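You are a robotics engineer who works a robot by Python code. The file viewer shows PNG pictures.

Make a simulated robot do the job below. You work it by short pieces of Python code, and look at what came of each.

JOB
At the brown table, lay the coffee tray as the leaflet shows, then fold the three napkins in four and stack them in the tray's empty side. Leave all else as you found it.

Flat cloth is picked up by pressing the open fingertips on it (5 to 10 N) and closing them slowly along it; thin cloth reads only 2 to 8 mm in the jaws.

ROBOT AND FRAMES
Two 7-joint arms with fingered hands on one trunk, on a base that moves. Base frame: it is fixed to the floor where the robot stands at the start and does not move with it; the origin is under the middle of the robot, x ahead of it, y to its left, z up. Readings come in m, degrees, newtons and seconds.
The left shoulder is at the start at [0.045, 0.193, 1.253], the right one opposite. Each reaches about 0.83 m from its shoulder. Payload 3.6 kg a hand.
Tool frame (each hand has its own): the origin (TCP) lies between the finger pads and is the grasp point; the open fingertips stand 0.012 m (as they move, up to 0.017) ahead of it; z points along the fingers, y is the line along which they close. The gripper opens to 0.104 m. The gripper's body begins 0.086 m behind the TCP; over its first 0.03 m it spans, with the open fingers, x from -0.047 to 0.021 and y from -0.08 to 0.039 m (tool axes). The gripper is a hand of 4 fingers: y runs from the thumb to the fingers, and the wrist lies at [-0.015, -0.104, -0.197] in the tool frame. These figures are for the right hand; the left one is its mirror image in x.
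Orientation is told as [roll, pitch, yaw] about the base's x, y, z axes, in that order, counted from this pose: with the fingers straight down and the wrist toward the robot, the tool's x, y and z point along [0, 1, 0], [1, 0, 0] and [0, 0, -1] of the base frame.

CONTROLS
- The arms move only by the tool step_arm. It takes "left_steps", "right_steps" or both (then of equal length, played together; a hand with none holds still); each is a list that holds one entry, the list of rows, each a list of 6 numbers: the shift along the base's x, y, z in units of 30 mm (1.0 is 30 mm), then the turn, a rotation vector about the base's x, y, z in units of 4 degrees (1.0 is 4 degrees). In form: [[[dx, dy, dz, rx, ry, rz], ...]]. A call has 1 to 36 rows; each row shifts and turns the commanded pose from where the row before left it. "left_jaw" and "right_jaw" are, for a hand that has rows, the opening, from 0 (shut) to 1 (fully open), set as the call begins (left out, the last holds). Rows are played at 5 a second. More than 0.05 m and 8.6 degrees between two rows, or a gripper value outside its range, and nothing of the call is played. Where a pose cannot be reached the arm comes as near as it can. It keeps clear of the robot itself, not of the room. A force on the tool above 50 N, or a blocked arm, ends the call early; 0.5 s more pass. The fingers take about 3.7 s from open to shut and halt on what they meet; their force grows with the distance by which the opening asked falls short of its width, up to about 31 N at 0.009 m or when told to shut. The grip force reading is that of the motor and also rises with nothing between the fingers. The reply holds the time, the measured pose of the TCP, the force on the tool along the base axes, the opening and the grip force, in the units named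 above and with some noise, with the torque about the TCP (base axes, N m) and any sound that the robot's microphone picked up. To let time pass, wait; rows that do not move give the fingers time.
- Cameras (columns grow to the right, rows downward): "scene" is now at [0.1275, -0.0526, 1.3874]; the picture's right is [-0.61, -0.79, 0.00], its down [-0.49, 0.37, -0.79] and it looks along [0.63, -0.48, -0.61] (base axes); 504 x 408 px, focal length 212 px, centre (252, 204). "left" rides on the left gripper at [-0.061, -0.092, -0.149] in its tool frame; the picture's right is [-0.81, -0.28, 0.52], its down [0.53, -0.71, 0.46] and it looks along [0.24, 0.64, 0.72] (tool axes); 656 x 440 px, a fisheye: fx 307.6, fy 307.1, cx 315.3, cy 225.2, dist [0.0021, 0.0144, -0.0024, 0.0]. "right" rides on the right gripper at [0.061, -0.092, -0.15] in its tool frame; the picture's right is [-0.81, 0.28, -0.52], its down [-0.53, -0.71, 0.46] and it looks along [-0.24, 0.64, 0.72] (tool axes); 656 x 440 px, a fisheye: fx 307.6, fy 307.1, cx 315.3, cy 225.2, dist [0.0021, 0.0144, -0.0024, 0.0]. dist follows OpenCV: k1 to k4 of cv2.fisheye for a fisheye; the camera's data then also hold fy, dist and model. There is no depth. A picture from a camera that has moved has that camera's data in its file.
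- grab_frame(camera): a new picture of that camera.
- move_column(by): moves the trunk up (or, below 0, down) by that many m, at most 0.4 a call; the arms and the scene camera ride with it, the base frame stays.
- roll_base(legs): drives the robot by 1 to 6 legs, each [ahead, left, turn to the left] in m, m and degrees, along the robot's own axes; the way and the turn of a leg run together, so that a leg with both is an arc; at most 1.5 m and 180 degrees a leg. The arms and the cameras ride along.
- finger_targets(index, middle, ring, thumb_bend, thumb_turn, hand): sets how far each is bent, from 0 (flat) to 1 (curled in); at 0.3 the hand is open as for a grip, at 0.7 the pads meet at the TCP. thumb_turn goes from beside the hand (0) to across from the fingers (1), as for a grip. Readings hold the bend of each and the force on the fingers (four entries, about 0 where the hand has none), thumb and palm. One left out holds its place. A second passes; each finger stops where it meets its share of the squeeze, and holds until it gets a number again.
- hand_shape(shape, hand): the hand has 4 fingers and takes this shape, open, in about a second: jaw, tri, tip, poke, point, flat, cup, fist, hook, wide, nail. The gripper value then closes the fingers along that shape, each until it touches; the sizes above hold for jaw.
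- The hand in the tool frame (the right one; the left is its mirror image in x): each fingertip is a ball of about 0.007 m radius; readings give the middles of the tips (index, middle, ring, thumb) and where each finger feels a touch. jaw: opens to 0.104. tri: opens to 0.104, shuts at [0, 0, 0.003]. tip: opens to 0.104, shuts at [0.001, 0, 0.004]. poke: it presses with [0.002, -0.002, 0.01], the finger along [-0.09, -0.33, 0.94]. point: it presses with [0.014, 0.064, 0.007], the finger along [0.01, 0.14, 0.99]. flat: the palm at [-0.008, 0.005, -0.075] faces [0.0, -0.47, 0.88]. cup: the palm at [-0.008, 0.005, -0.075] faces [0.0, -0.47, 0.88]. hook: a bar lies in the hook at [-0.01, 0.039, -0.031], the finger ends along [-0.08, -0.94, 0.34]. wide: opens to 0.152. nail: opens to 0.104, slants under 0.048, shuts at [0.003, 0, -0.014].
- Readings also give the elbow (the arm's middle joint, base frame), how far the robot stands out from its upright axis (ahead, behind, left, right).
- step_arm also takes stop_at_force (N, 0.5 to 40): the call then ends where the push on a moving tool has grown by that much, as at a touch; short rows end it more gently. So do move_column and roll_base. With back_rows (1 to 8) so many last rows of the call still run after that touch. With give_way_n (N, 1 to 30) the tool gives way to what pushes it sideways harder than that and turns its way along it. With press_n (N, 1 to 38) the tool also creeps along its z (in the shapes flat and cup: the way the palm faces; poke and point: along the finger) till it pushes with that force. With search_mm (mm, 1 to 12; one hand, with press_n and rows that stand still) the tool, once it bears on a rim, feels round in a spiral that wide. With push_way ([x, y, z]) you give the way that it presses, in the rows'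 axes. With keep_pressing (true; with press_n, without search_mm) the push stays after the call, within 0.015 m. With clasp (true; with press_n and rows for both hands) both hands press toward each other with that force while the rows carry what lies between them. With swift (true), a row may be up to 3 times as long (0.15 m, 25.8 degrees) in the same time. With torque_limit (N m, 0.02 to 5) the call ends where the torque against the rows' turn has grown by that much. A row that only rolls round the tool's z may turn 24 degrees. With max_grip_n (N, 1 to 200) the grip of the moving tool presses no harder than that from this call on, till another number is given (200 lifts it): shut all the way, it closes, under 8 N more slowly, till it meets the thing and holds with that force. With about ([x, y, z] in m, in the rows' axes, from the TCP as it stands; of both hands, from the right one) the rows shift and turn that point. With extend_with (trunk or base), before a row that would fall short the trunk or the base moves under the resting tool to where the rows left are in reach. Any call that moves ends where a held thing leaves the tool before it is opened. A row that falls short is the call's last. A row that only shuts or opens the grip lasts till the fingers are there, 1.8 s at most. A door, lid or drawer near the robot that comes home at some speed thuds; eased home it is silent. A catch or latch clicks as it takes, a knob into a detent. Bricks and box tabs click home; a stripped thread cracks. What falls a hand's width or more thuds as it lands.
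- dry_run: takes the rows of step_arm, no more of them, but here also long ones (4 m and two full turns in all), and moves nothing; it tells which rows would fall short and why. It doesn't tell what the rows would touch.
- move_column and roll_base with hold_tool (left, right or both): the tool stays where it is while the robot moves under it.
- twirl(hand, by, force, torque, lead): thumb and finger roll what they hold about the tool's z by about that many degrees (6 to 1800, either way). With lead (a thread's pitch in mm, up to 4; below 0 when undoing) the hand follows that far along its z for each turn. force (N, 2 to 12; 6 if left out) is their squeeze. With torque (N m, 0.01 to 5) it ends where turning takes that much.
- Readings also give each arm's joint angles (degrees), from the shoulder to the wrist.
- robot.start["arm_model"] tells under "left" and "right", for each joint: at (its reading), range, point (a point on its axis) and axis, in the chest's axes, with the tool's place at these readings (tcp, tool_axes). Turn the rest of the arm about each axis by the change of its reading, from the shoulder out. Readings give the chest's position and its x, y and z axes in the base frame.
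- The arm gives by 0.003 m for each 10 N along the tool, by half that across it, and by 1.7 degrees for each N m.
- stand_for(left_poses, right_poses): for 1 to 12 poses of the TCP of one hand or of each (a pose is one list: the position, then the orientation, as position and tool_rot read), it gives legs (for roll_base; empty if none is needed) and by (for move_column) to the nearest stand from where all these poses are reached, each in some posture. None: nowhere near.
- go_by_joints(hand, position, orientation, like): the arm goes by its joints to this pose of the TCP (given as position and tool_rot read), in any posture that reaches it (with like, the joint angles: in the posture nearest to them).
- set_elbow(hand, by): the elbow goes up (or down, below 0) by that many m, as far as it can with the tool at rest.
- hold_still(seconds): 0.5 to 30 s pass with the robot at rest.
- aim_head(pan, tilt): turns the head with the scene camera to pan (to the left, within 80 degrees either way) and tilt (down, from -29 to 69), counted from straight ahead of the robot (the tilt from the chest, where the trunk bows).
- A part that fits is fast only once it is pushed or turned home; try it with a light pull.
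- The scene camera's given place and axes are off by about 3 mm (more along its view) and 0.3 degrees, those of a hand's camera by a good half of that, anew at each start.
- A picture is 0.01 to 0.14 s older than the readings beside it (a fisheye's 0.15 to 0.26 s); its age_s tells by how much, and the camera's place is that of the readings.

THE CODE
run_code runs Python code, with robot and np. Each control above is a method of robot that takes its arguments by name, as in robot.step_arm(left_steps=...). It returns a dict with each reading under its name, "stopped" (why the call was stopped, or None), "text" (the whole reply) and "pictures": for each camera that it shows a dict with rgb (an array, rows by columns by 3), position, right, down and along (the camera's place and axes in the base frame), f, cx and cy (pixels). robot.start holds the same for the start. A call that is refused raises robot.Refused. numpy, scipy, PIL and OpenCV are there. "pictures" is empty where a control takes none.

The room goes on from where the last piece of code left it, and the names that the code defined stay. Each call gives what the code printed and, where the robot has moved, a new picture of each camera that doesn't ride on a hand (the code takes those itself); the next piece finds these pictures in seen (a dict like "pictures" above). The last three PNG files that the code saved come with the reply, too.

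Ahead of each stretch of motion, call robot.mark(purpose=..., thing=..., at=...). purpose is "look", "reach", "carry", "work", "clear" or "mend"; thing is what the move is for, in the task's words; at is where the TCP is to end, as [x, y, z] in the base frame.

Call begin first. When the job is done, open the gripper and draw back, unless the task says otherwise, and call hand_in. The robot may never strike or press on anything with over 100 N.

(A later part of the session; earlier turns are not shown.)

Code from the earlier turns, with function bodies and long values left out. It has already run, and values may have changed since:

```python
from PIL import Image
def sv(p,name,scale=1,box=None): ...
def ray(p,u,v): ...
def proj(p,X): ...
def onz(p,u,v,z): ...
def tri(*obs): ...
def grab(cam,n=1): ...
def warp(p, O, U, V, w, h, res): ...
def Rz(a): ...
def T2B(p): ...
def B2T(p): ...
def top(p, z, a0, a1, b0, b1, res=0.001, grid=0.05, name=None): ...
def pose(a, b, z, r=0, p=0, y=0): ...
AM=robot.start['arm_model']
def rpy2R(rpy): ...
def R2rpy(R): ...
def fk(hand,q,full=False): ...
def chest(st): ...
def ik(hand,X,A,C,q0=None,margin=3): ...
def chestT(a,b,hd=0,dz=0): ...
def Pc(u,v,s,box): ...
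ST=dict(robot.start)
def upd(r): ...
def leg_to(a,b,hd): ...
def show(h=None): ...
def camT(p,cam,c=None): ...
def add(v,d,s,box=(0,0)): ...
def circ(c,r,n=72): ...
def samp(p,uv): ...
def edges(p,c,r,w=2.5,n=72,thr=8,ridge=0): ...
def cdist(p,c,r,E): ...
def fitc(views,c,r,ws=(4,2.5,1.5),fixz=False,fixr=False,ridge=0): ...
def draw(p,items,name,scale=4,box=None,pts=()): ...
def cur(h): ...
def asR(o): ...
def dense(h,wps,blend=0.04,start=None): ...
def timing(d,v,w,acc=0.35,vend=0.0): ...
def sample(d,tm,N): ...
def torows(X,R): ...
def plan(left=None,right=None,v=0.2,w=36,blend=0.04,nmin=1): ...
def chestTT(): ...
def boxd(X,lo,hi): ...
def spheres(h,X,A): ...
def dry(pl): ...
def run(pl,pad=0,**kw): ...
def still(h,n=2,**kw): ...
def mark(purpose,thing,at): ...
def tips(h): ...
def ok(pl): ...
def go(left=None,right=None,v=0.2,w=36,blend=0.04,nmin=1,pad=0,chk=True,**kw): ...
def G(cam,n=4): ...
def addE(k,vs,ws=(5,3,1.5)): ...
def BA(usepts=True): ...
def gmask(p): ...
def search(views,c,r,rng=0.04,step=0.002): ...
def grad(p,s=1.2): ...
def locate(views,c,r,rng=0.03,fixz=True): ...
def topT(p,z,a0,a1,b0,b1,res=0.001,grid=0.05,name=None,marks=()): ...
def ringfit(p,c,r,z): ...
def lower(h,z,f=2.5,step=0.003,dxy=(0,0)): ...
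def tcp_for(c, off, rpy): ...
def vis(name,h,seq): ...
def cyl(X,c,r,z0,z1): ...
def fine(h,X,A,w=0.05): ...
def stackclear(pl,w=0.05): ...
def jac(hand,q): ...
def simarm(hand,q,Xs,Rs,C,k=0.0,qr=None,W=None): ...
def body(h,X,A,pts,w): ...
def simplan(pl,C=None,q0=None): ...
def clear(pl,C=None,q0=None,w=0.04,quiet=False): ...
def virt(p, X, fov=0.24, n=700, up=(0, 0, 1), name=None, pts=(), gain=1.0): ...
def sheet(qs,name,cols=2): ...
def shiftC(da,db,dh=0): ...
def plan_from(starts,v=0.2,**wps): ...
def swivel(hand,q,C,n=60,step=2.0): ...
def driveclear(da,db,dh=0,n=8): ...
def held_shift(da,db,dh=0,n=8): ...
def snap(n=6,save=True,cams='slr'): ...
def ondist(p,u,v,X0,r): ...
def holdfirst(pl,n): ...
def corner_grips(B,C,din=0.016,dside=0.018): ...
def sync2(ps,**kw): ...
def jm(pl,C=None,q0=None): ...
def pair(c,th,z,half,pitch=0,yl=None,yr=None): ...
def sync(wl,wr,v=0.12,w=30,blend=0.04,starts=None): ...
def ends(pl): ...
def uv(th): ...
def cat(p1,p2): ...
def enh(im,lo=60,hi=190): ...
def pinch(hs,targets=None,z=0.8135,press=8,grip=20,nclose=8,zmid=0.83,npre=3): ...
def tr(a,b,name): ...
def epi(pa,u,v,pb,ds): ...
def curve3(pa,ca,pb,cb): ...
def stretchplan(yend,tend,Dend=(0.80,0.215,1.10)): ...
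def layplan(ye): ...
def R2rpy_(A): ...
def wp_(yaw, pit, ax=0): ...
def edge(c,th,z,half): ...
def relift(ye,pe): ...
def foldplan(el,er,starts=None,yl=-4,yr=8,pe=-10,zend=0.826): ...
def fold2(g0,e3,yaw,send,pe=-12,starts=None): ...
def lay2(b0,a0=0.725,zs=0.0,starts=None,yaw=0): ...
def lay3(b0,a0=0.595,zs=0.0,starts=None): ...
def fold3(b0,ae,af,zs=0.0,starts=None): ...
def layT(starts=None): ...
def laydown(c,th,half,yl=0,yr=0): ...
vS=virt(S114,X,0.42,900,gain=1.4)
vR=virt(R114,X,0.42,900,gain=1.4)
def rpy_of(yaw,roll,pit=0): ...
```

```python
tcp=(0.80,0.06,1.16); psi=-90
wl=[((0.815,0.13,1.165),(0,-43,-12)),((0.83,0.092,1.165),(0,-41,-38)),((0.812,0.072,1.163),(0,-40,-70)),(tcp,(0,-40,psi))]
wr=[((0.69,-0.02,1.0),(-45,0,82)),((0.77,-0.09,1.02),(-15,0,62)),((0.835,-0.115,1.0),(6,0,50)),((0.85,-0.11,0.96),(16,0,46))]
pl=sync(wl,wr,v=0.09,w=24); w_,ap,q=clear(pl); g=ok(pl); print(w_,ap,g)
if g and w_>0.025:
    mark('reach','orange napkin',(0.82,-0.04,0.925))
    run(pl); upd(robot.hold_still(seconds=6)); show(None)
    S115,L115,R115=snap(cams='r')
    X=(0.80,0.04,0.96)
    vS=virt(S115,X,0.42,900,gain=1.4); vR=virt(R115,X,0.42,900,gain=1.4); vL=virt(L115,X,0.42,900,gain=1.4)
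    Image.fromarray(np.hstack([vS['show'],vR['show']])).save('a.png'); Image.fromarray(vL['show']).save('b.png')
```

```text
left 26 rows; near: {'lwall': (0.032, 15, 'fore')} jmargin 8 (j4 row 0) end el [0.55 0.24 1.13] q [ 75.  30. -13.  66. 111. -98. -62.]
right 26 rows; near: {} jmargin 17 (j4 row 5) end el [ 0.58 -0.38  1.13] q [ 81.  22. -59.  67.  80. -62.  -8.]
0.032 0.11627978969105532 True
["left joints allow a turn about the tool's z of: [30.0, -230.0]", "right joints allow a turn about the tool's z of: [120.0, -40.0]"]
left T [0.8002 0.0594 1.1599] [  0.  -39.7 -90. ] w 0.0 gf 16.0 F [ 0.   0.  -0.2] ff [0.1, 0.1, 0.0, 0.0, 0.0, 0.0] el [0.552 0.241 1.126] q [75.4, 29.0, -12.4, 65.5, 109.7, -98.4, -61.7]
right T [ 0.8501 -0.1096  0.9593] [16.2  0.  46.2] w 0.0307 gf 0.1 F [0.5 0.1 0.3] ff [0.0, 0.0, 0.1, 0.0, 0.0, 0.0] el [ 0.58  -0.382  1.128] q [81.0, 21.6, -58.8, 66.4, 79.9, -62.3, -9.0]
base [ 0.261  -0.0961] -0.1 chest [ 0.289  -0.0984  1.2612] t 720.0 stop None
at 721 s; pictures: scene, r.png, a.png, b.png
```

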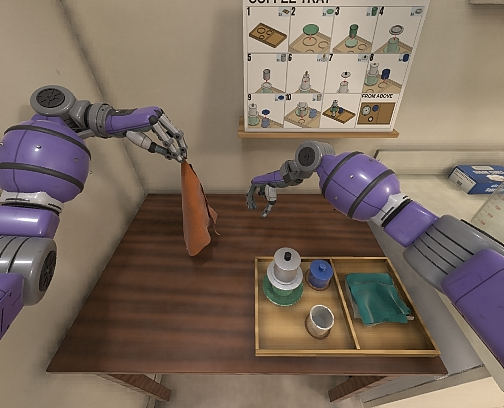

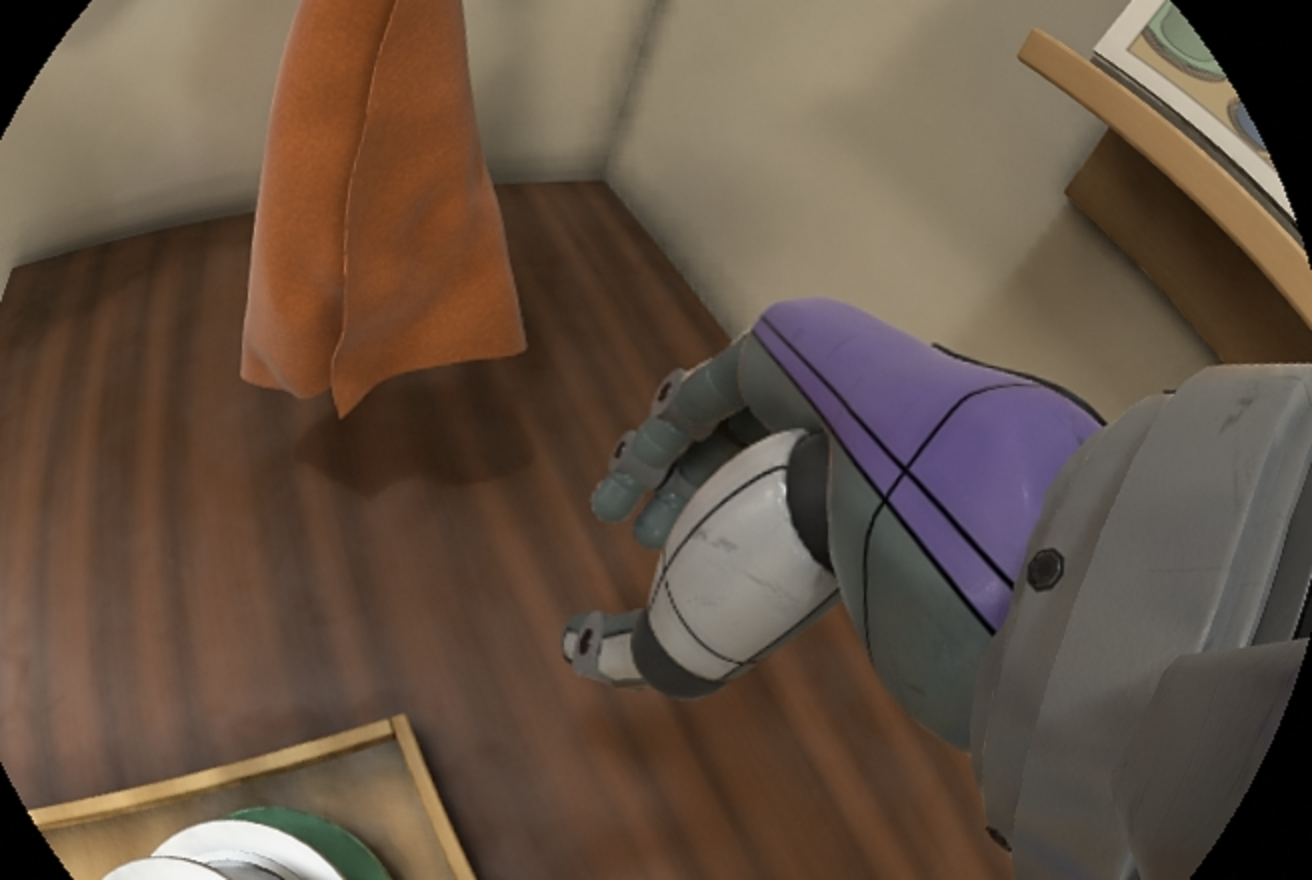

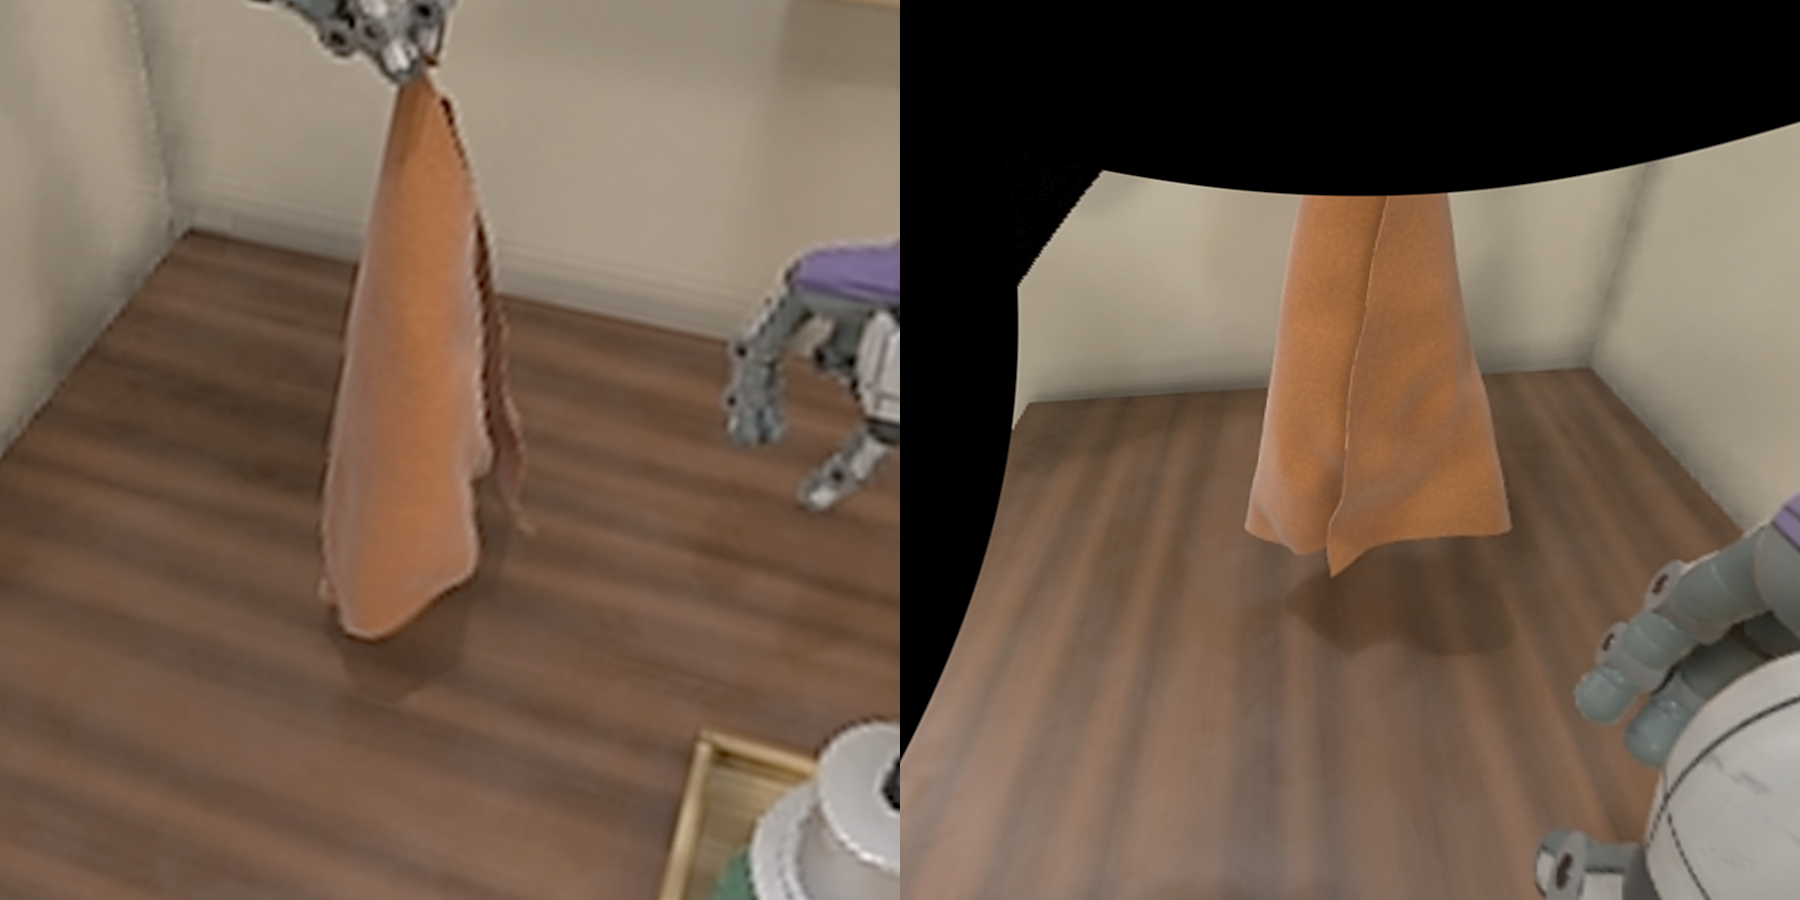

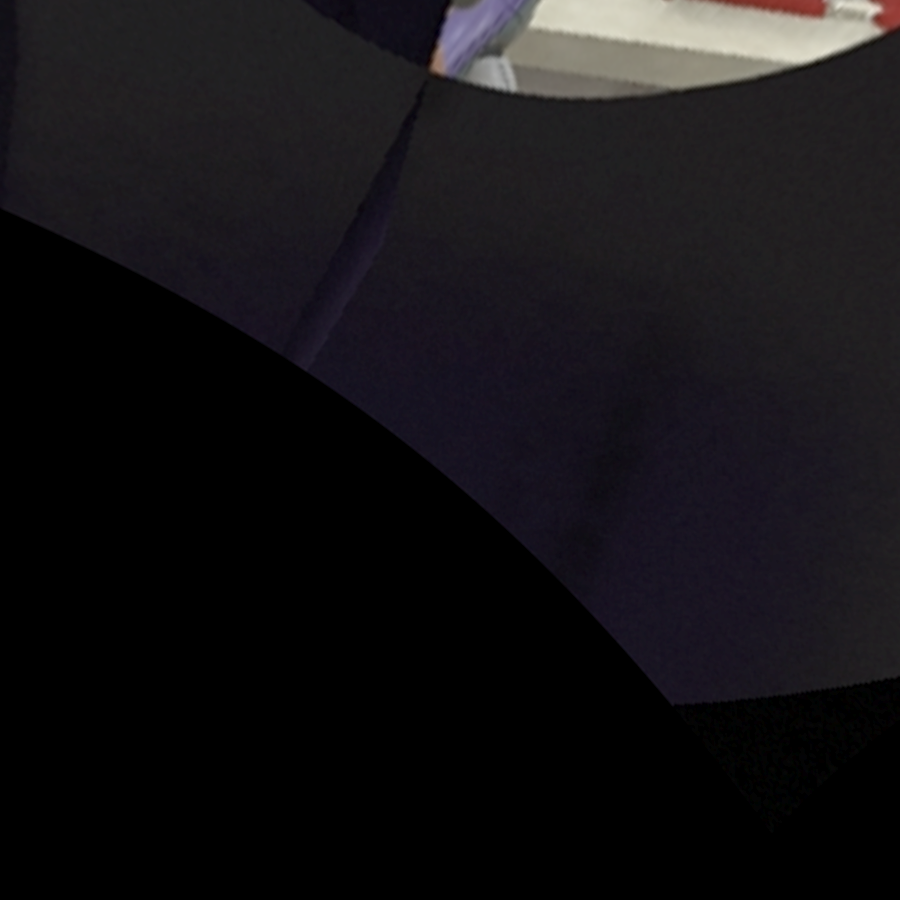

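```python
X=(0.80,0.03,0.93)
S115,L115,R115=snap(n=10,save=False)
vS=virt(S115,X,0.2,900,gain=1.5); vR=virt(R115,X,0.2,900,gain=1.5)
Image.fromarray(np.hstack([vS['show'],vR['show']])).save('a.png'); print(np.round(R115['position'],3))
```

```text
[ 0.775 -0.164  1.121]
at 721 s; pictures: a.png
```

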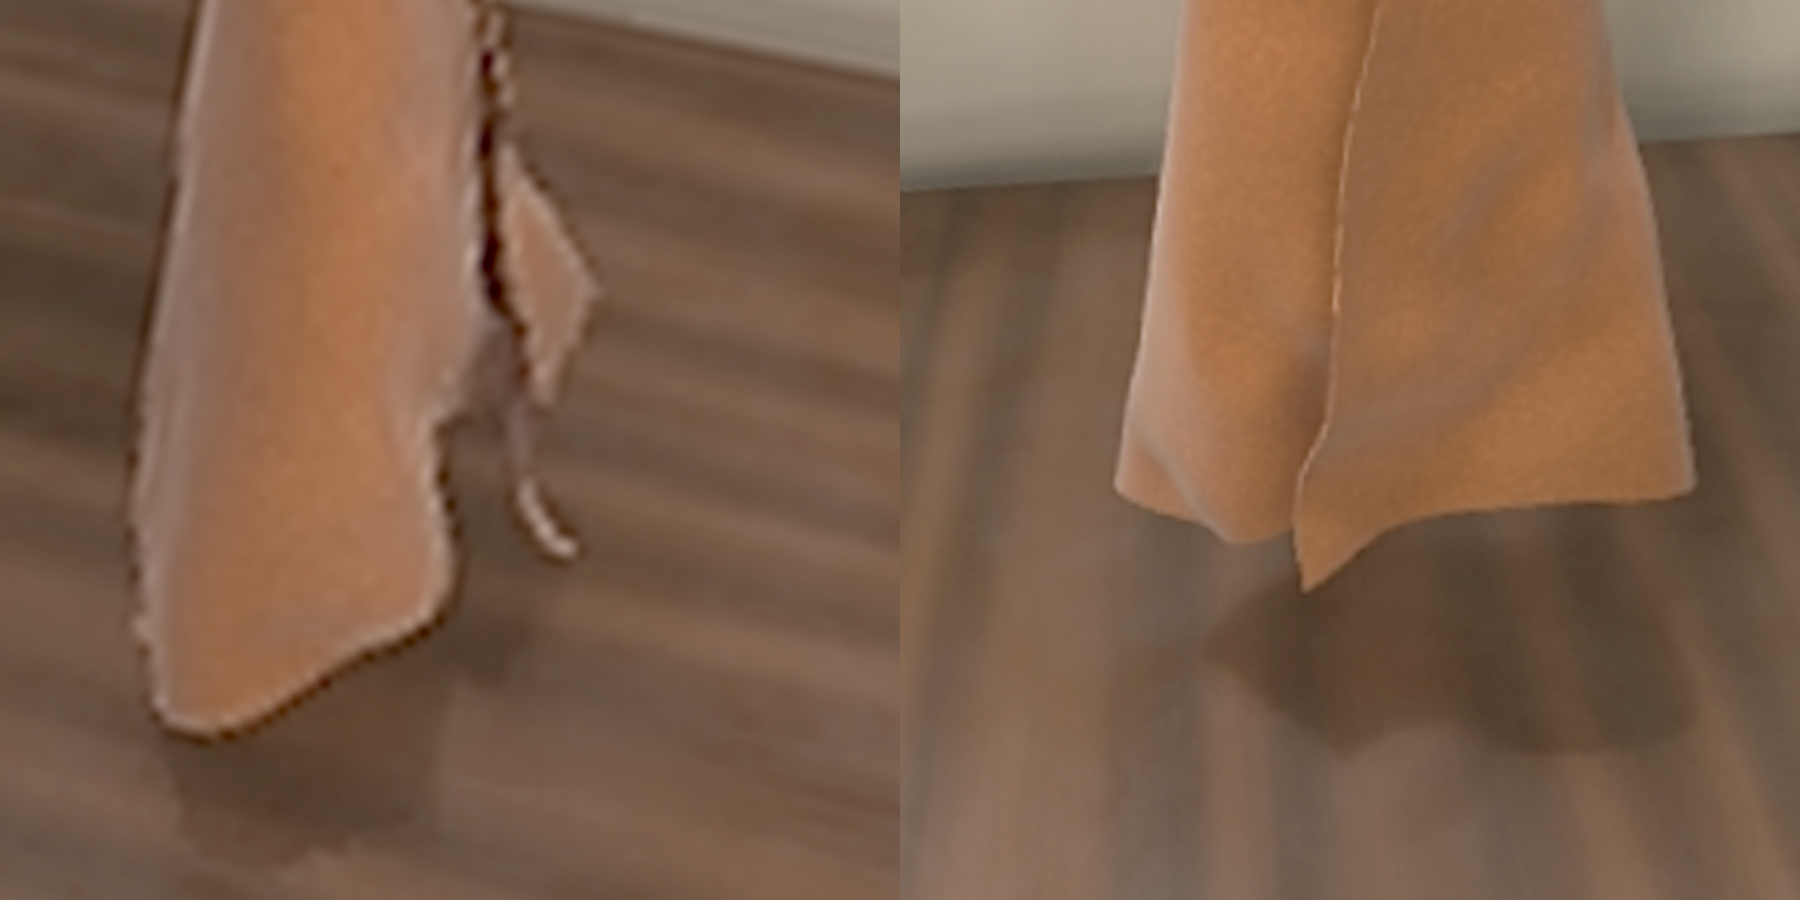

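```python
print('tip',tri((vS,575,550),(vR,407,591)))
curve3(vR,[(397,520),(405,470),(428,425),(435,330),(442,200),(460,80)],vS,[(575,555),(535,525),(518,480),(522,400),(505,300),(497,200),(500,100),(490,0)])
print('far end',tri((vS,597,290),(vR,797,487)))
print('inner',tri((vS,445,615),(vR,335,542)))
print('near end',tri((vS,200,735),(vR,217,490)))
curve3(vR,[(450,557),(500,523),(580,507),(700,500)],vS,[(575,550),(535,500),(525,430),(548,400),(575,340),(597,290)])
import time
tr=[]
for i in range(14):
    p=G('right',1); v=virt(p,X,0.2,450); im=v['rgb'].astype(int); m=(im[...,0]>110)&(im[...,0]-im[...,2]>60)&(im[...,0]-im[...,1]>40)
    ys,xs=np.nonzero(m[200:]); j=ys.argmax(); tr.append((int(xs[ys>=ys.max()-1].mean()*2),int(ys.max()+200)*2,int(xs.min()*2),int(xs.max()*2)))
print(tr)
```

```text
tip (array([ 0.7868, -0.0029,  0.9225]), [0.0002, 0.0002])
(397, 520) [529. 508.] [0.7861 0.0077 0.9332] [0.0, 0.0]
(405, 470) [519. 462.] [0.7884 0.0107 0.9446] [0.0001, 0.0001]
(428, 425) [521. 411.] [0.7933 0.0119 0.9552] [0.0, 0.0]
(435, 330) [510. 331.] [0.7953 0.0153 0.9763] [0.0001, 0.0001]
(442, 200) [499. 230.] [0.7971 0.0186 1.0023] [0.0, 0.0]
(460, 80) [499. 137.] [0.8004 0.02   1.0239] [0.0, 0.0]
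far end (array([0.8765, 0.0179, 0.9167]), [0.0032, 0.0032])
inner (array([0.7721, 0.0228, 0.9093]), [0.0014, 0.0014])
near end (array([0.742 , 0.0704, 0.8826]), [0.0003, 0.0003])
(450, 557) [544. 511.] [0.7971 0.0072 0.9205] [0.0, 0.0]
(500, 523) [530. 462.] [0.809  0.0141 0.9221] [0.0, 0.0]
(580, 507) [547. 401.] [0.8269 0.0152 0.9236] [0.0, 0.0]
(700, 500) [582. 325.] [0.8539 0.0147 0.9227] [0.0, 0.0]
[(410, 582, 222, 766), (409, 584, 220, 778), (409, 584, 220, 772), (409, 582, 222, 750), (409, 584, 220, 774), (409, 582, 222, 752), (409, 584, 220, 780), (409, 584, 222, 772), (409, 584, 220, 768), (409, 584, 220, 772), (410, 582, 222, 764), (408, 584, 220, 774), (409, 582, 222, 766), (409, 584, 222, 768)]
at 721 s; pictures: none, as the robot has not moved
```

```python
def ona(p,u,v,a):
    o,d=ray(p,u,v); return o+d*(a-o[0])/d[0]
for uvp in [(450,540),(437,430),(470,360),(480,300),(470,200)]: print(uvp,[ona(vS,*uvp,a).round(3) for a in (0.775,0.795)])
def cone_d(c):
    # rough hull of the hanging napkin: apex to the hem polygon
    apex=np.array([0.80,0.055,1.155]); hem=np.array([(0.787,-0.003,0.922),(0.81,0.014,0.922),(0.877,0.018,0.917),(0.87,0.08,0.89),(0.787,0.118,0.815),(0.742,0.07,0.883),(0.755,0.045,0.895),(0.772,0.023,0.909)])
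    P=np.concatenate([apex+(h_-apex)*t for h_ in hem for t in np.linspace(0.1,1,14)]).reshape(-1,3)
    return np.linalg.norm(P-c,axis=1).min()
def coneclear(pl,q0=None,w=0.03):
    out,N=simplan(pl,None,q0); res={}
    for i,o in enumerate(out['right']):
        for c_,r,part in body('right',o[0],o[1],o[3],w):
            d=cone_d(np.array(c_))-r
            if d<res.get(part,(9,))[0]: res[part]=(round(float(d),3),i)
    print('cone',res)
for roll,yaw in [(58,-68),(50,-65),(65,-70),(58,-55)]:
    Rm=np.array(rpy2R((roll,0,yaw))); G0=np.array([0.799,0.002,0.937]); d=Rm[:,2].copy(); d[2]*=0.4; d/=np.linalg.norm(d); pre=G0-d*0.05
    wr=[((0.81,-0.10,0.985),(22,0,20)),((0.765,-0.06,0.98),(40,0,-25)),(pre,(roll,0,yaw))]
    pl=sync(None,wr,v=0.1,w=32); print('--',roll,yaw,pre.round(3)); w_,ap,q=clear(pl); coneclear(pl); print(w_,ap)
    p2=sync(None,[(G0,None)],starts=ends(pl),v=0.04); clear(p2,q0=q); coneclear(p2,q)
```

```text
(450, 540) [array([0.775, 0.022, 0.93 ]), array([0.795, 0.028, 0.905])]
(437, 430) [array([0.775, 0.025, 0.964]), array([0.795, 0.031, 0.941])]
(470, 360) [array([0.775, 0.018, 0.987]), array([0.795, 0.024, 0.965])]
(480, 300) [array([0.775, 0.016, 1.004]), array([0.795, 0.022, 0.984])]
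(470, 200) [array([0.775, 0.018, 1.03 ]), array([0.795, 0.024, 1.011])]
-- 58 -68 [ 0.754 -0.016  0.949]
right 21 rows; near: {'set': (0.033, 18, 'fing')} jmargin 18 (j6 row 21) end el [ 0.45 -0.25  0.98] q [ 43.  -3. -65.  96. -44. -97. 143.]
cone {'fing': (0.028, 21), 'hand': (0.104, 21), 'fore': (0.19, 21), 'upper': (0.397, 21)}
0.033 0.1052263426665841
right 8 rows; near: {} jmargin 15 (j2 row 8) end el [ 0.47 -0.22  0.99] q [ 48.  -8. -62.  83. -42. -91. 146.]
cone {'fing': (-0.006, 8), 'hand': (0.054, 8), 'fore': (0.144, 8), 'upper': (0.375, 8)}
-- 50 -65 [ 0.756 -0.018  0.953]
right 20 rows; near: {} jmargin 13 (j6 row 20) end el [ 0.47 -0.25  0.99] q [  47.   -2.  -64.   98.  -35. -102.  135.]
cone {'fing': (0.029, 20), 'hand': (0.099, 20), 'fore': (0.183, 20), 'upper': (0.388, 20)}
0.039 0.10253173522404699
right 8 rows; near: {} jmargin 13 (j6 row 0) end el [ 0.48 -0.23  1.  ] q [ 51.  -7. -62.  85. -33. -94. 138.]
cone {'fing': (-0.004, 8), 'hand': (0.05, 8), 'fore': (0.138, 8), 'upper': (0.368, 8)}
-- 65 -70 [ 0.753 -0.015  0.946]
right 22 rows; near: {'set': (0.029, 18, 'fing')} jmargin 19 (j2 row 22) end el [ 0.43 -0.24  0.97] q [ 40.  -4. -65.  93. -52. -94. 150.]
cone {'fing': (0.027, 22), 'hand': (0.107, 22), 'fore': (0.194, 22), 'upper': (0.404, 22)}
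0.029 0.11247777680673979
right 8 rows; near: {} jmargin 15 (j2 row 8) end el [ 0.46 -0.22  0.99] q [ 45.  -8. -62.  80. -50. -88. 154.]
cone {'fing': (-0.007, 8), 'hand': (0.057, 8), 'fore': (0.148, 8), 'upper': (0.38, 8)}
-- 58 -55 [ 0.759 -0.026  0.949]
right 19 rows; near: {'set': (0.029, 17, 'fing')} jmargin 27 (j4 row 13) end el [ 0.44 -0.3   0.97] q [ 42.   6. -62. 105. -37. -85. 136.]
cone {'fing': (0.033, 19), 'hand': (0.107, 19), 'fore': (0.211, 19), 'upper': (0.423, 19)}
0.029 0.13859333080923128
right 8 rows; near: {'set': (0.03, 0, 'fing')} jmargin 23 (j2 row 8) end el [ 0.46 -0.27  0.98] q [ 46.   0. -61.  92. -36. -80. 138.]
cone {'fing': (0.0, 8), 'hand': (0.057, 8), 'fore': (0.164, 8), 'upper': (0.396, 8)}
at 721 s; pictures: none, as the robot has not moved
```

```python
RP=(55,0,-63); Rm=np.array(rpy2R(RP)); G0=np.array([0.799,0.002,0.937]); d=Rm[:,2].copy(); d[2]*=0.4; d/=np.linalg.norm(d); pre=G0-d*0.045
wr=[((0.815,-0.095,0.99),(22,0,20)),((0.768,-0.055,0.985),(40,0,-25)),(pre,RP)]
pl=sync(None,wr,v=0.1,w=32); w_,ap,q=clear(pl); coneclear(pl); g=ok(pl); print(w_,ap,g)
if g and w_>0.025:
    mark('reach','orange napkin',G0)
    run(pl,pad=2,right_jaw=0.28); show('right'); print(tips('right').round(3))
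    S116,L116,R116=snap(cams='r')
    X=(0.785,0.005,0.94)
    vS=virt(S116,X,0.16,900,gain=1.5); vR=virt(R116,X,0.16,900,gain=1.5)
    Image.fromarray(np.hstack([vS['show'],vR['show']])).save('a.png')
```

```text
right 20 rows; near: {} jmargin 19 (j6 row 20) end el [ 0.46 -0.26  0.98] q [ 45.  -0. -65.  99. -38. -96. 139.]
cone {'fing': (0.026, 20), 'hand': (0.098, 20), 'fore': (0.19, 20), 'upper': (0.398, 20)}
0.037 0.11775796443484957 True
['left_mean force: [0.07, -0.26, -0.65]', 'right_mean force: [0.21, -0.33, -0.31]', "right joints allow a turn about the tool's z of: [60.0, -290.0]"]
right T [ 0.7603 -0.0177  0.9491] [ 55.    0.2 -63. ] w 0.0296 gf 0.0 F [ 0.3 -0.1 -0.2] ff [0.1, 0.1, 0.0, 0.0, 0.0, 0.0] el [ 0.457 -0.263  0.98 ] q [44.9, -0.3, -64.2, 98.9, -38.3, -95.5, 138.3]
base [ 0.261  -0.0961] -0.1 chest [ 0.2891 -0.0985  1.2611] t 725.5 stop None
[[ 0.777 -0.033  0.953]
 [ 0.768 -0.037  0.94 ]
 [ 0.704 -0.038  0.96 ]
 [ 0.752  0.002  0.947]]
at 726 s; pictures: scene, r.png, a.png
```

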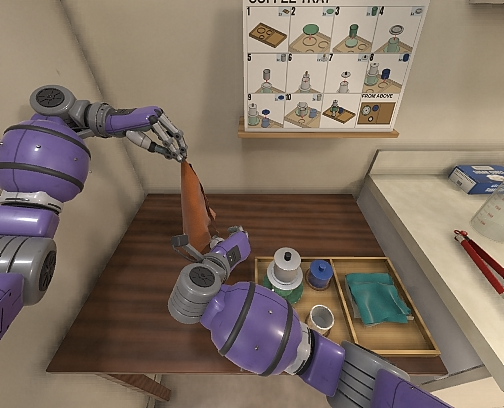

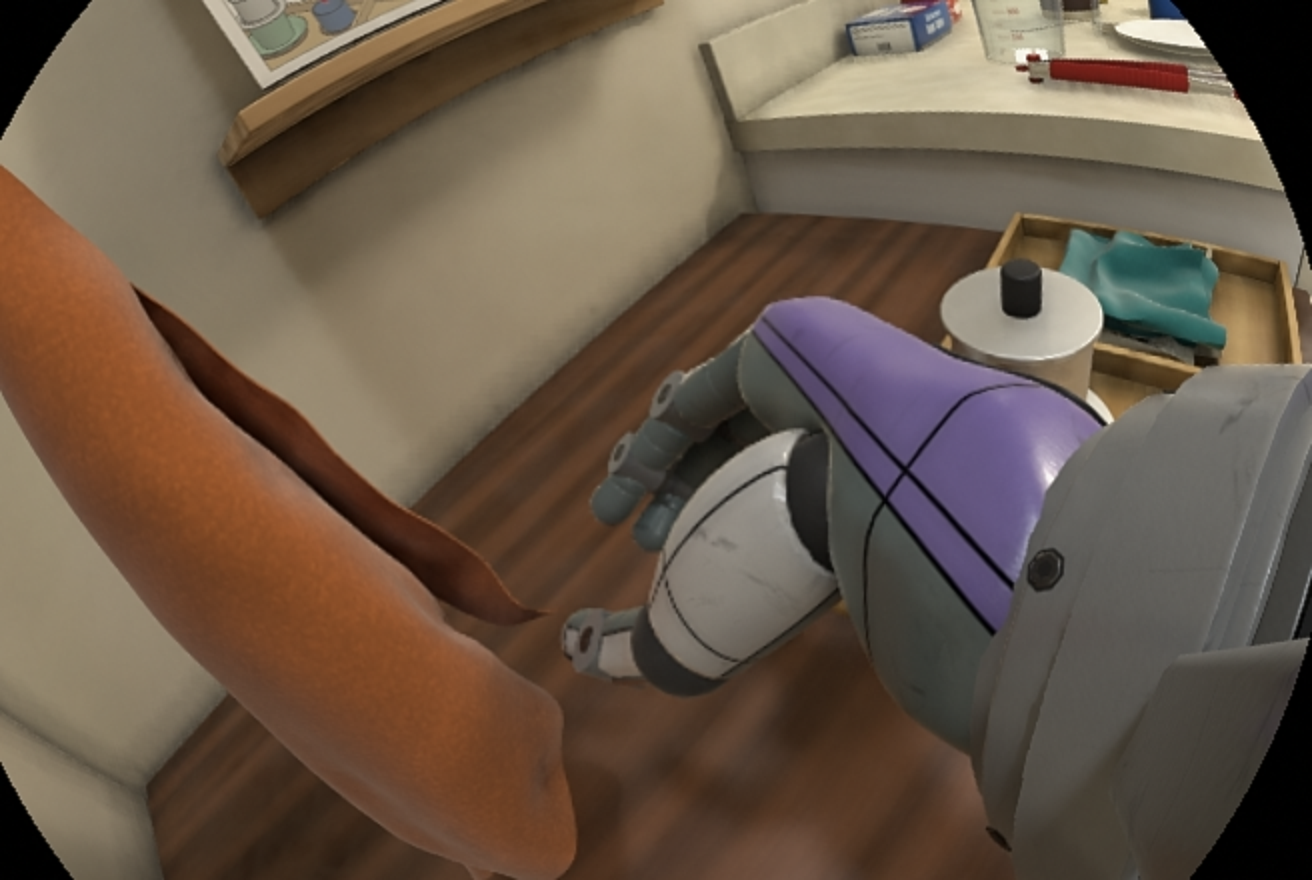

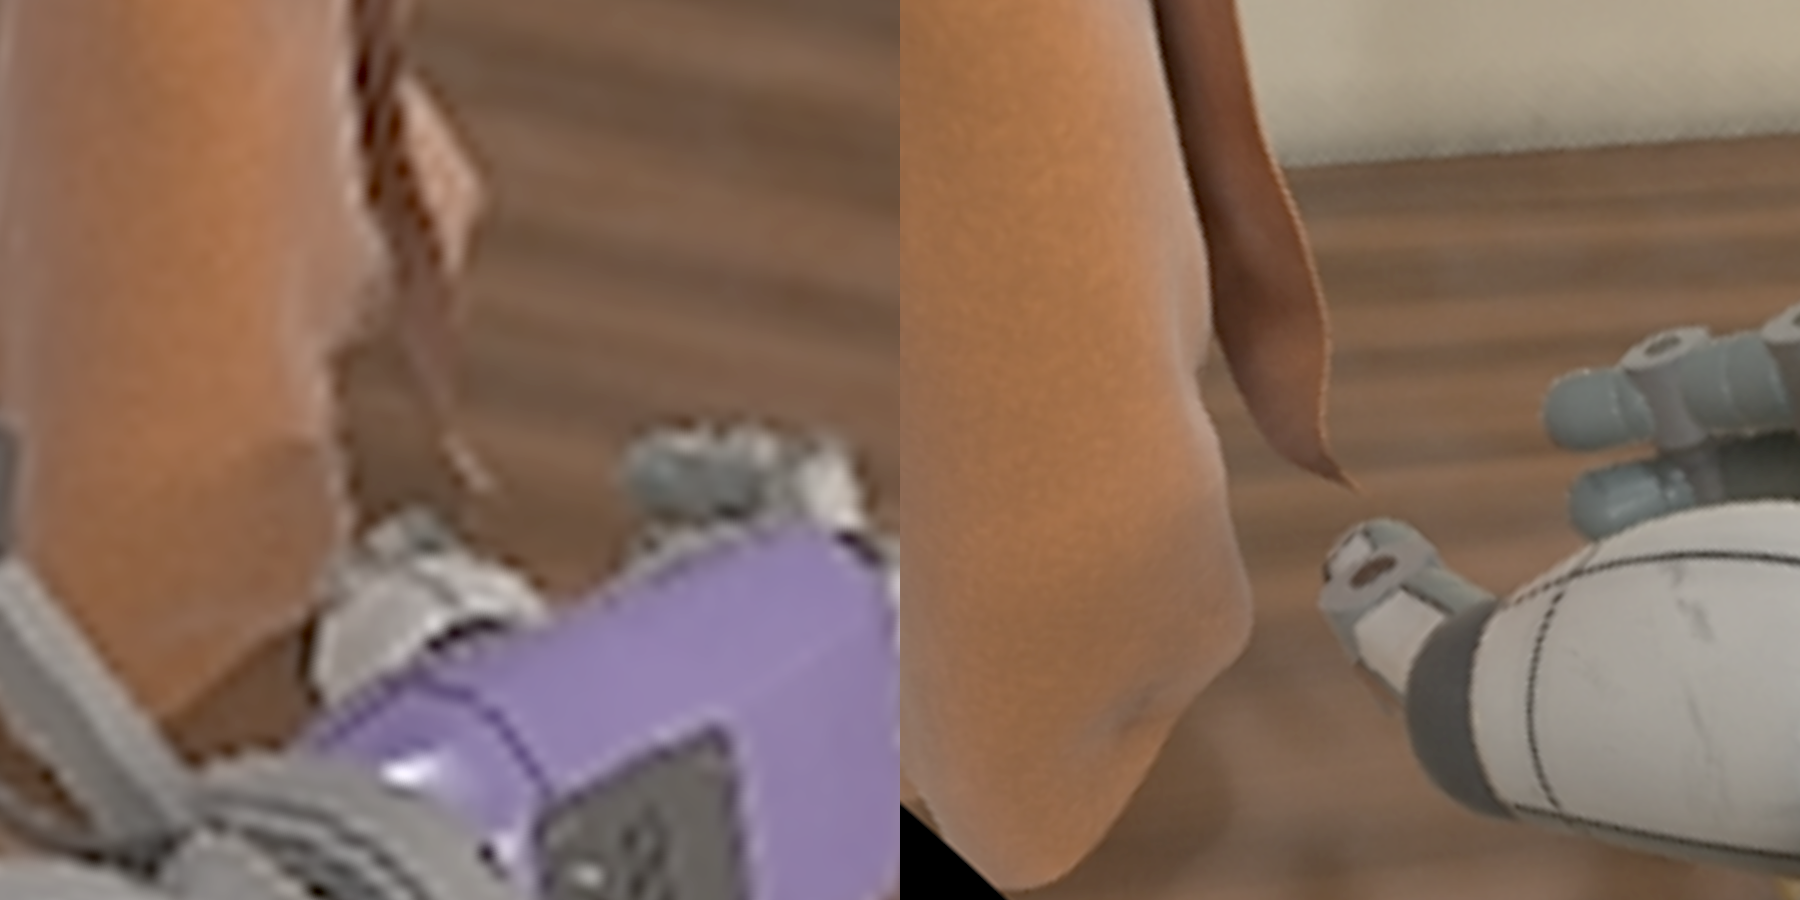

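```python
v115=virt(R115,(0.80,0.03,0.93),0.2,900)
print(tri((vR,462,492),(vS,490,490)),tri((vR,462,492),(v115,407,591)))
curve3(v115,[(397,520),(405,470),(428,425),(435,330)],vR,[(462,492),(430,450),(425,400),(428,340),(415,270),(385,180),(355,110),(335,0)])
off=cur('right')[0]-tips('right')[3]
T1=np.array([0.775,0.0135,0.942]); T2=np.array([0.787,0.019,0.939]); T3=np.array([0.801,0.022,0.937])
pl=sync(None,[(T1+off,None),(T2+off,None),(T3+off,None)],v=0.04,blend=0.008)
run(pl,pad=1); show('right'); print(tips('right').round(3))
S117,L117,R117=snap(save=False)
X=(0.795,0.005,0.94)
vS=virt(S117,X,0.16,900,gain=1.5); vR=virt(R117,X,0.16,900,gain=1.5)
Image.fromarray(np.hstack([vS['show'],vR['show']])).save('a.png')
```

```text
(array([0.7984, 0.0009, 0.9149]), [0.0004, 0.0004]) (array([0.7886, 0.0005, 0.9218]), [0.0026, 0.0026])
(397, 520) [443. 467.] [0.786  0.0061 0.9348] [0.0, 0.0]
(405, 470) [426. 413.] [0.7882 0.0088 0.9464] [0.0, 0.0]
(428, 425) [428. 339.] [0.7929 0.0077 0.9592] [0.0001, 0.0001]
(435, 330) [403. 235.] [0.7948 0.0112 0.9795] [0.0, 0.0]
["right joints allow a turn about the tool's z of: [70.0, -210.0]"]
right T [0.8097 0.0026 0.939 ] [ 55.    0.2 -63. ] w 0.0296 gf 0.1 F [ 0.3 -0.1 -0.3] ff [0.0, 0.0, 0.0, 0.1, 0.0, 0.0] el [ 0.514 -0.253  1.02 ] q [58.4, -1.6, -71.8, 84.9, -25.7, -93.3, 149.4]
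base [ 0.261  -0.0961] -0.1 chest [ 0.2891 -0.0985  1.261 ] t 727.9 stop None
[[ 0.826 -0.013  0.943]
 [ 0.817 -0.017  0.93 ]
 [ 0.753 -0.018  0.95 ]
 [ 0.802  0.022  0.937]]
at 728 s; pictures: scene, a.png
```

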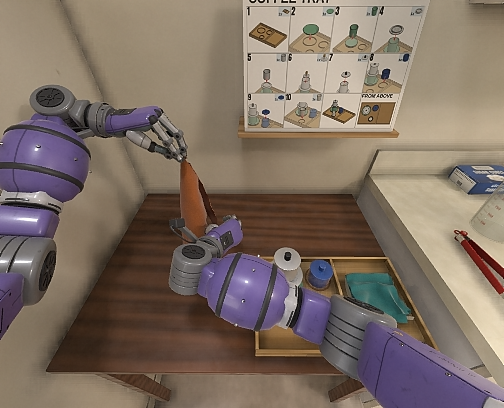

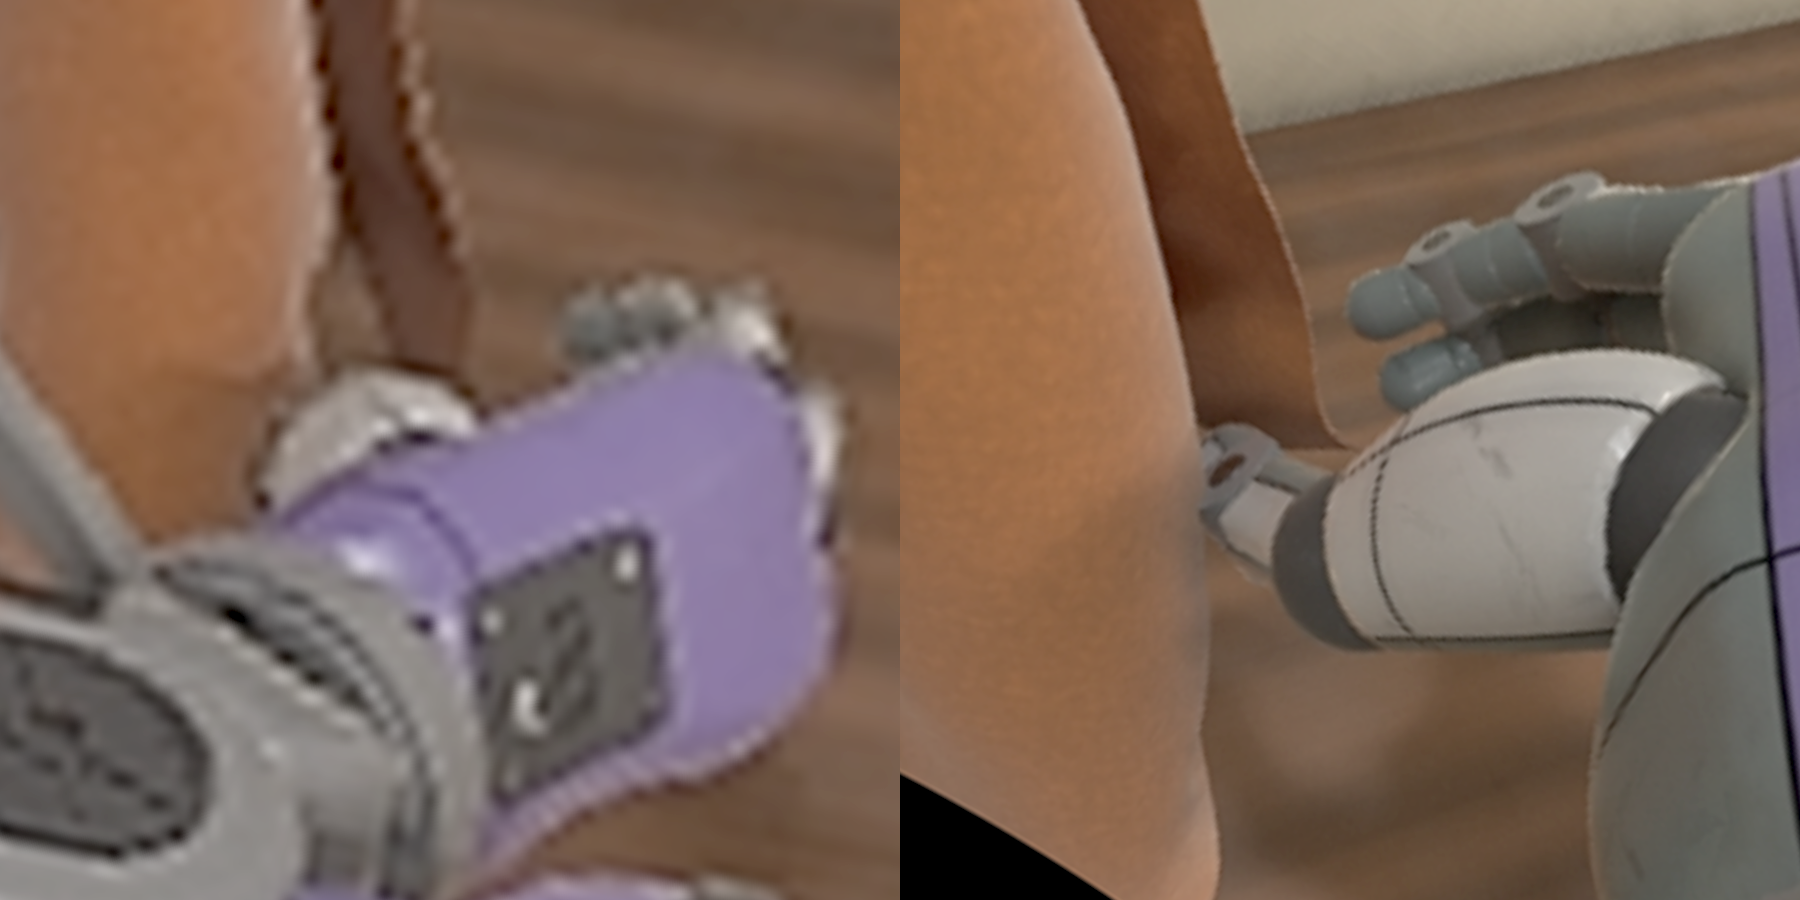

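```python
apex=np.array([0.80,0.055,1.155]); Ld=np.linalg.norm(np.array([0.787,-0.003,0.9225])-apex)
o,d=ray(vR,450,447)
for t in np.arange(0.16,0.26,0.01):
    P=o+d*t; print(P.round(3),round(np.linalg.norm(P-apex)-Ld,4),proj(vS,P).round())
curve3(vR,[(345,135),(380,230),(405,310),(415,390)],vS,[(405,0),(420,120),(455,220),(472,290),(462,370),(470,420)])
S118,L118,R118=snap(save=False); vS2=virt(S118,X,0.16,900,gain=1.5); vR2=virt(R118,X,0.16,900,gain=1.5,pts=[(0.81,0.003,0.939),(0.80,0.003,0.939)])
Image.fromarray(np.hstack([vS2['show'],vR2['show']])).save('a.png')
```

```text
[0.786 0.008 0.953] -0.0318 [417. 435.]
[0.792 0.006 0.945] -0.0241 [439. 443.]
[0.798 0.004 0.937] -0.0163 [460. 450.]
[0.804 0.002 0.93 ] -0.0083 [480. 457.]
[ 0.81  -0.001  0.922] -0.0002 [500. 464.]
[ 0.816 -0.003  0.914] 0.0081 [519. 471.]
[ 0.822 -0.005  0.907] 0.0165 [537. 477.]
[ 0.828 -0.007  0.899] 0.025 [555. 484.]
[ 0.834 -0.01   0.891] 0.0337 [573. 490.]
[ 0.84  -0.012  0.884] 0.0424 [590. 496.]
(345, 135) [429. 146.] [0.815  0.0139 0.9933] [0.0, 0.0]
(380, 230) [457. 227.] [0.8161 0.0093 0.9741] [0.0, 0.0]
(405, 310) [470. 306.] [0.814  0.0063 0.9575] [0.0, 0.0]
(415, 390) [464. 384.] [0.8101 0.0063 0.9411] [0.0001, 0.0001]
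at 728 s; pictures: a.png
```

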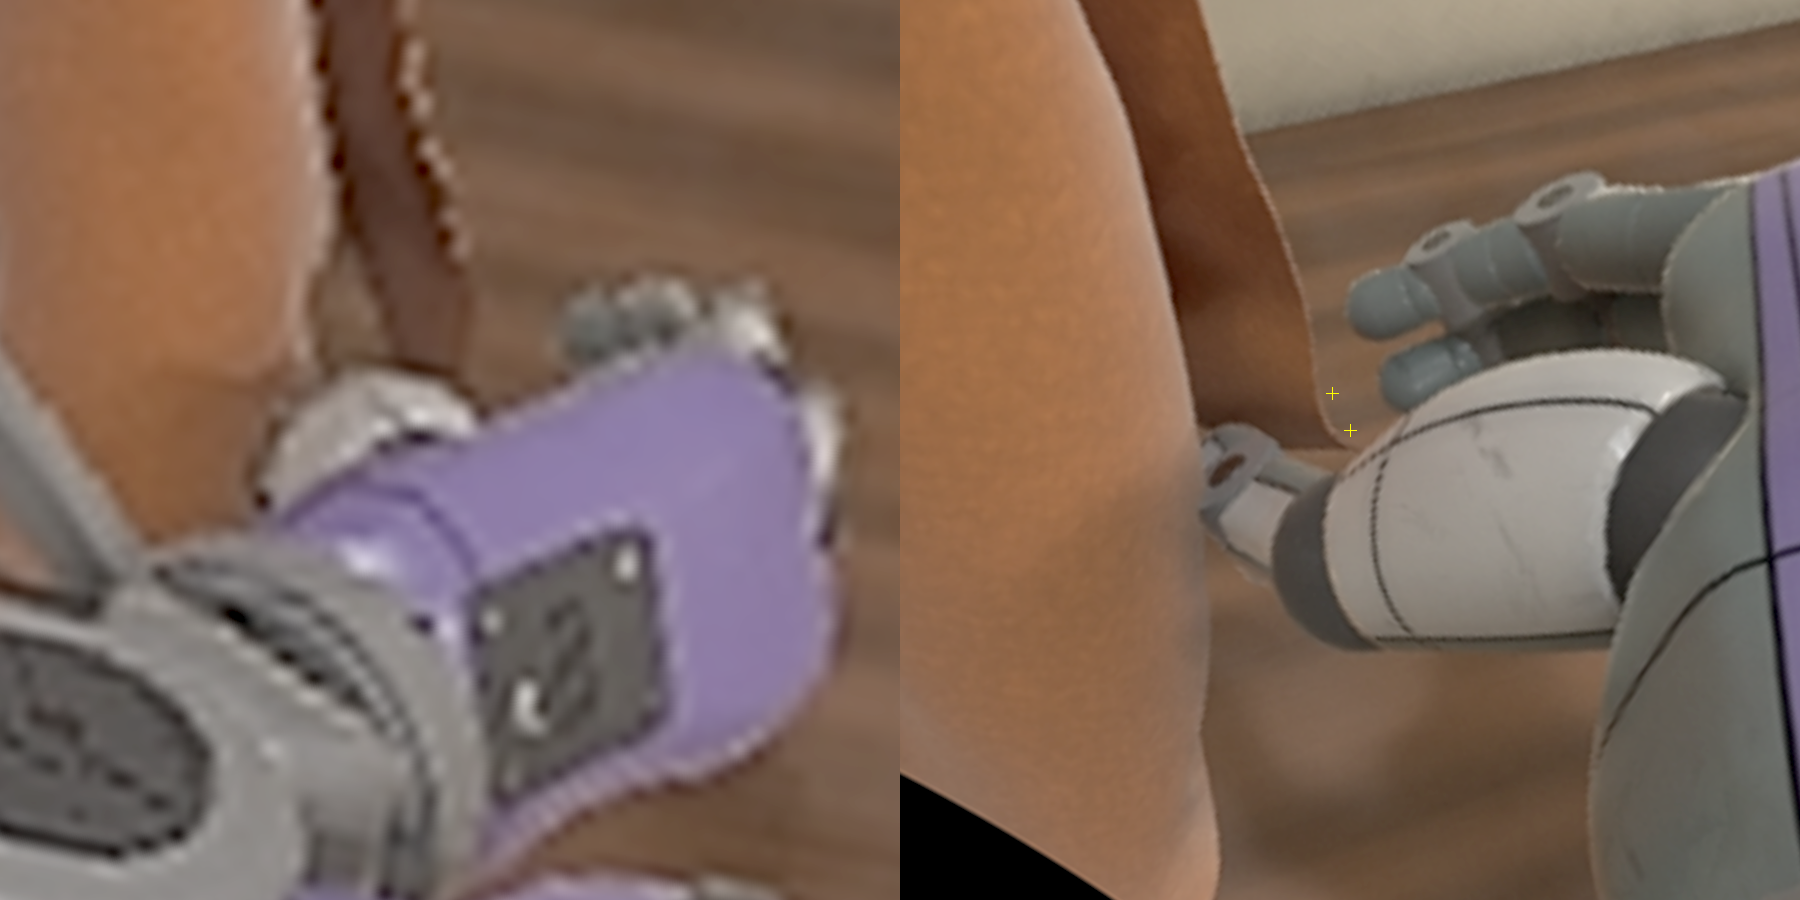

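```python
RP=(55,0,-49); Rm=np.array(rpy2R(RP)); X0,A0=cur('right'); tl=(tips('right')[3]-X0)@A0
T4=np.array([0.808,0.0215,0.936]); G1=T4-Rm@tl; print(G1)
pl=sync(None,[(G1,RP)],v=0.04,w=20); clear(pl)
run(pl,pad=3); show('right'); print(tips('right').round(3))
S119,L119,R119=snap(save=False)
X=(0.805,0.005,0.94)
vS=virt(S119,X,0.16,900,gain=1.5); vR=virt(R119,X,0.16,900,gain=1.5,pts=[G1])
Image.fromarray(np.hstack([vS['show'],vR['show']])).save('a.png')
```

```text
[0.8205 0.0042 0.938 ]
right 6 rows; near: {} jmargin 21 (j2 row 0) end el [ 0.52 -0.3   1.02] q [ 60.   7. -72.  91. -19. -80. 144.]
['left_mean force: [0.02, -0.16, -0.39]', 'right_mean force: [0.25, -0.31, -0.23]', "right joints allow a turn about the tool's z of: [100.0, -210.0]"]
right T [0.8199 0.0045 0.9383] [ 54.9   0.  -49. ] w 0.0296 gf 0.1 F [ 0.4 -0.4 -0.1] ff [0.1, 0.0, 0.0, 0.0, 0.1, 0.1] el [ 0.519 -0.298  1.023] q [59.5, 6.5, -71.6, 90.9, -19.7, -79.9, 142.7]
base [ 0.261  -0.0961] -0.1 chest [ 0.2892 -0.0984  1.261 ] t 730.0 stop None
[[ 0.84  -0.007  0.942]
 [ 0.832 -0.012  0.929]
 [ 0.77  -0.029  0.95 ]
 [ 0.807  0.022  0.936]]
at 731 s; pictures: scene, a.png
```

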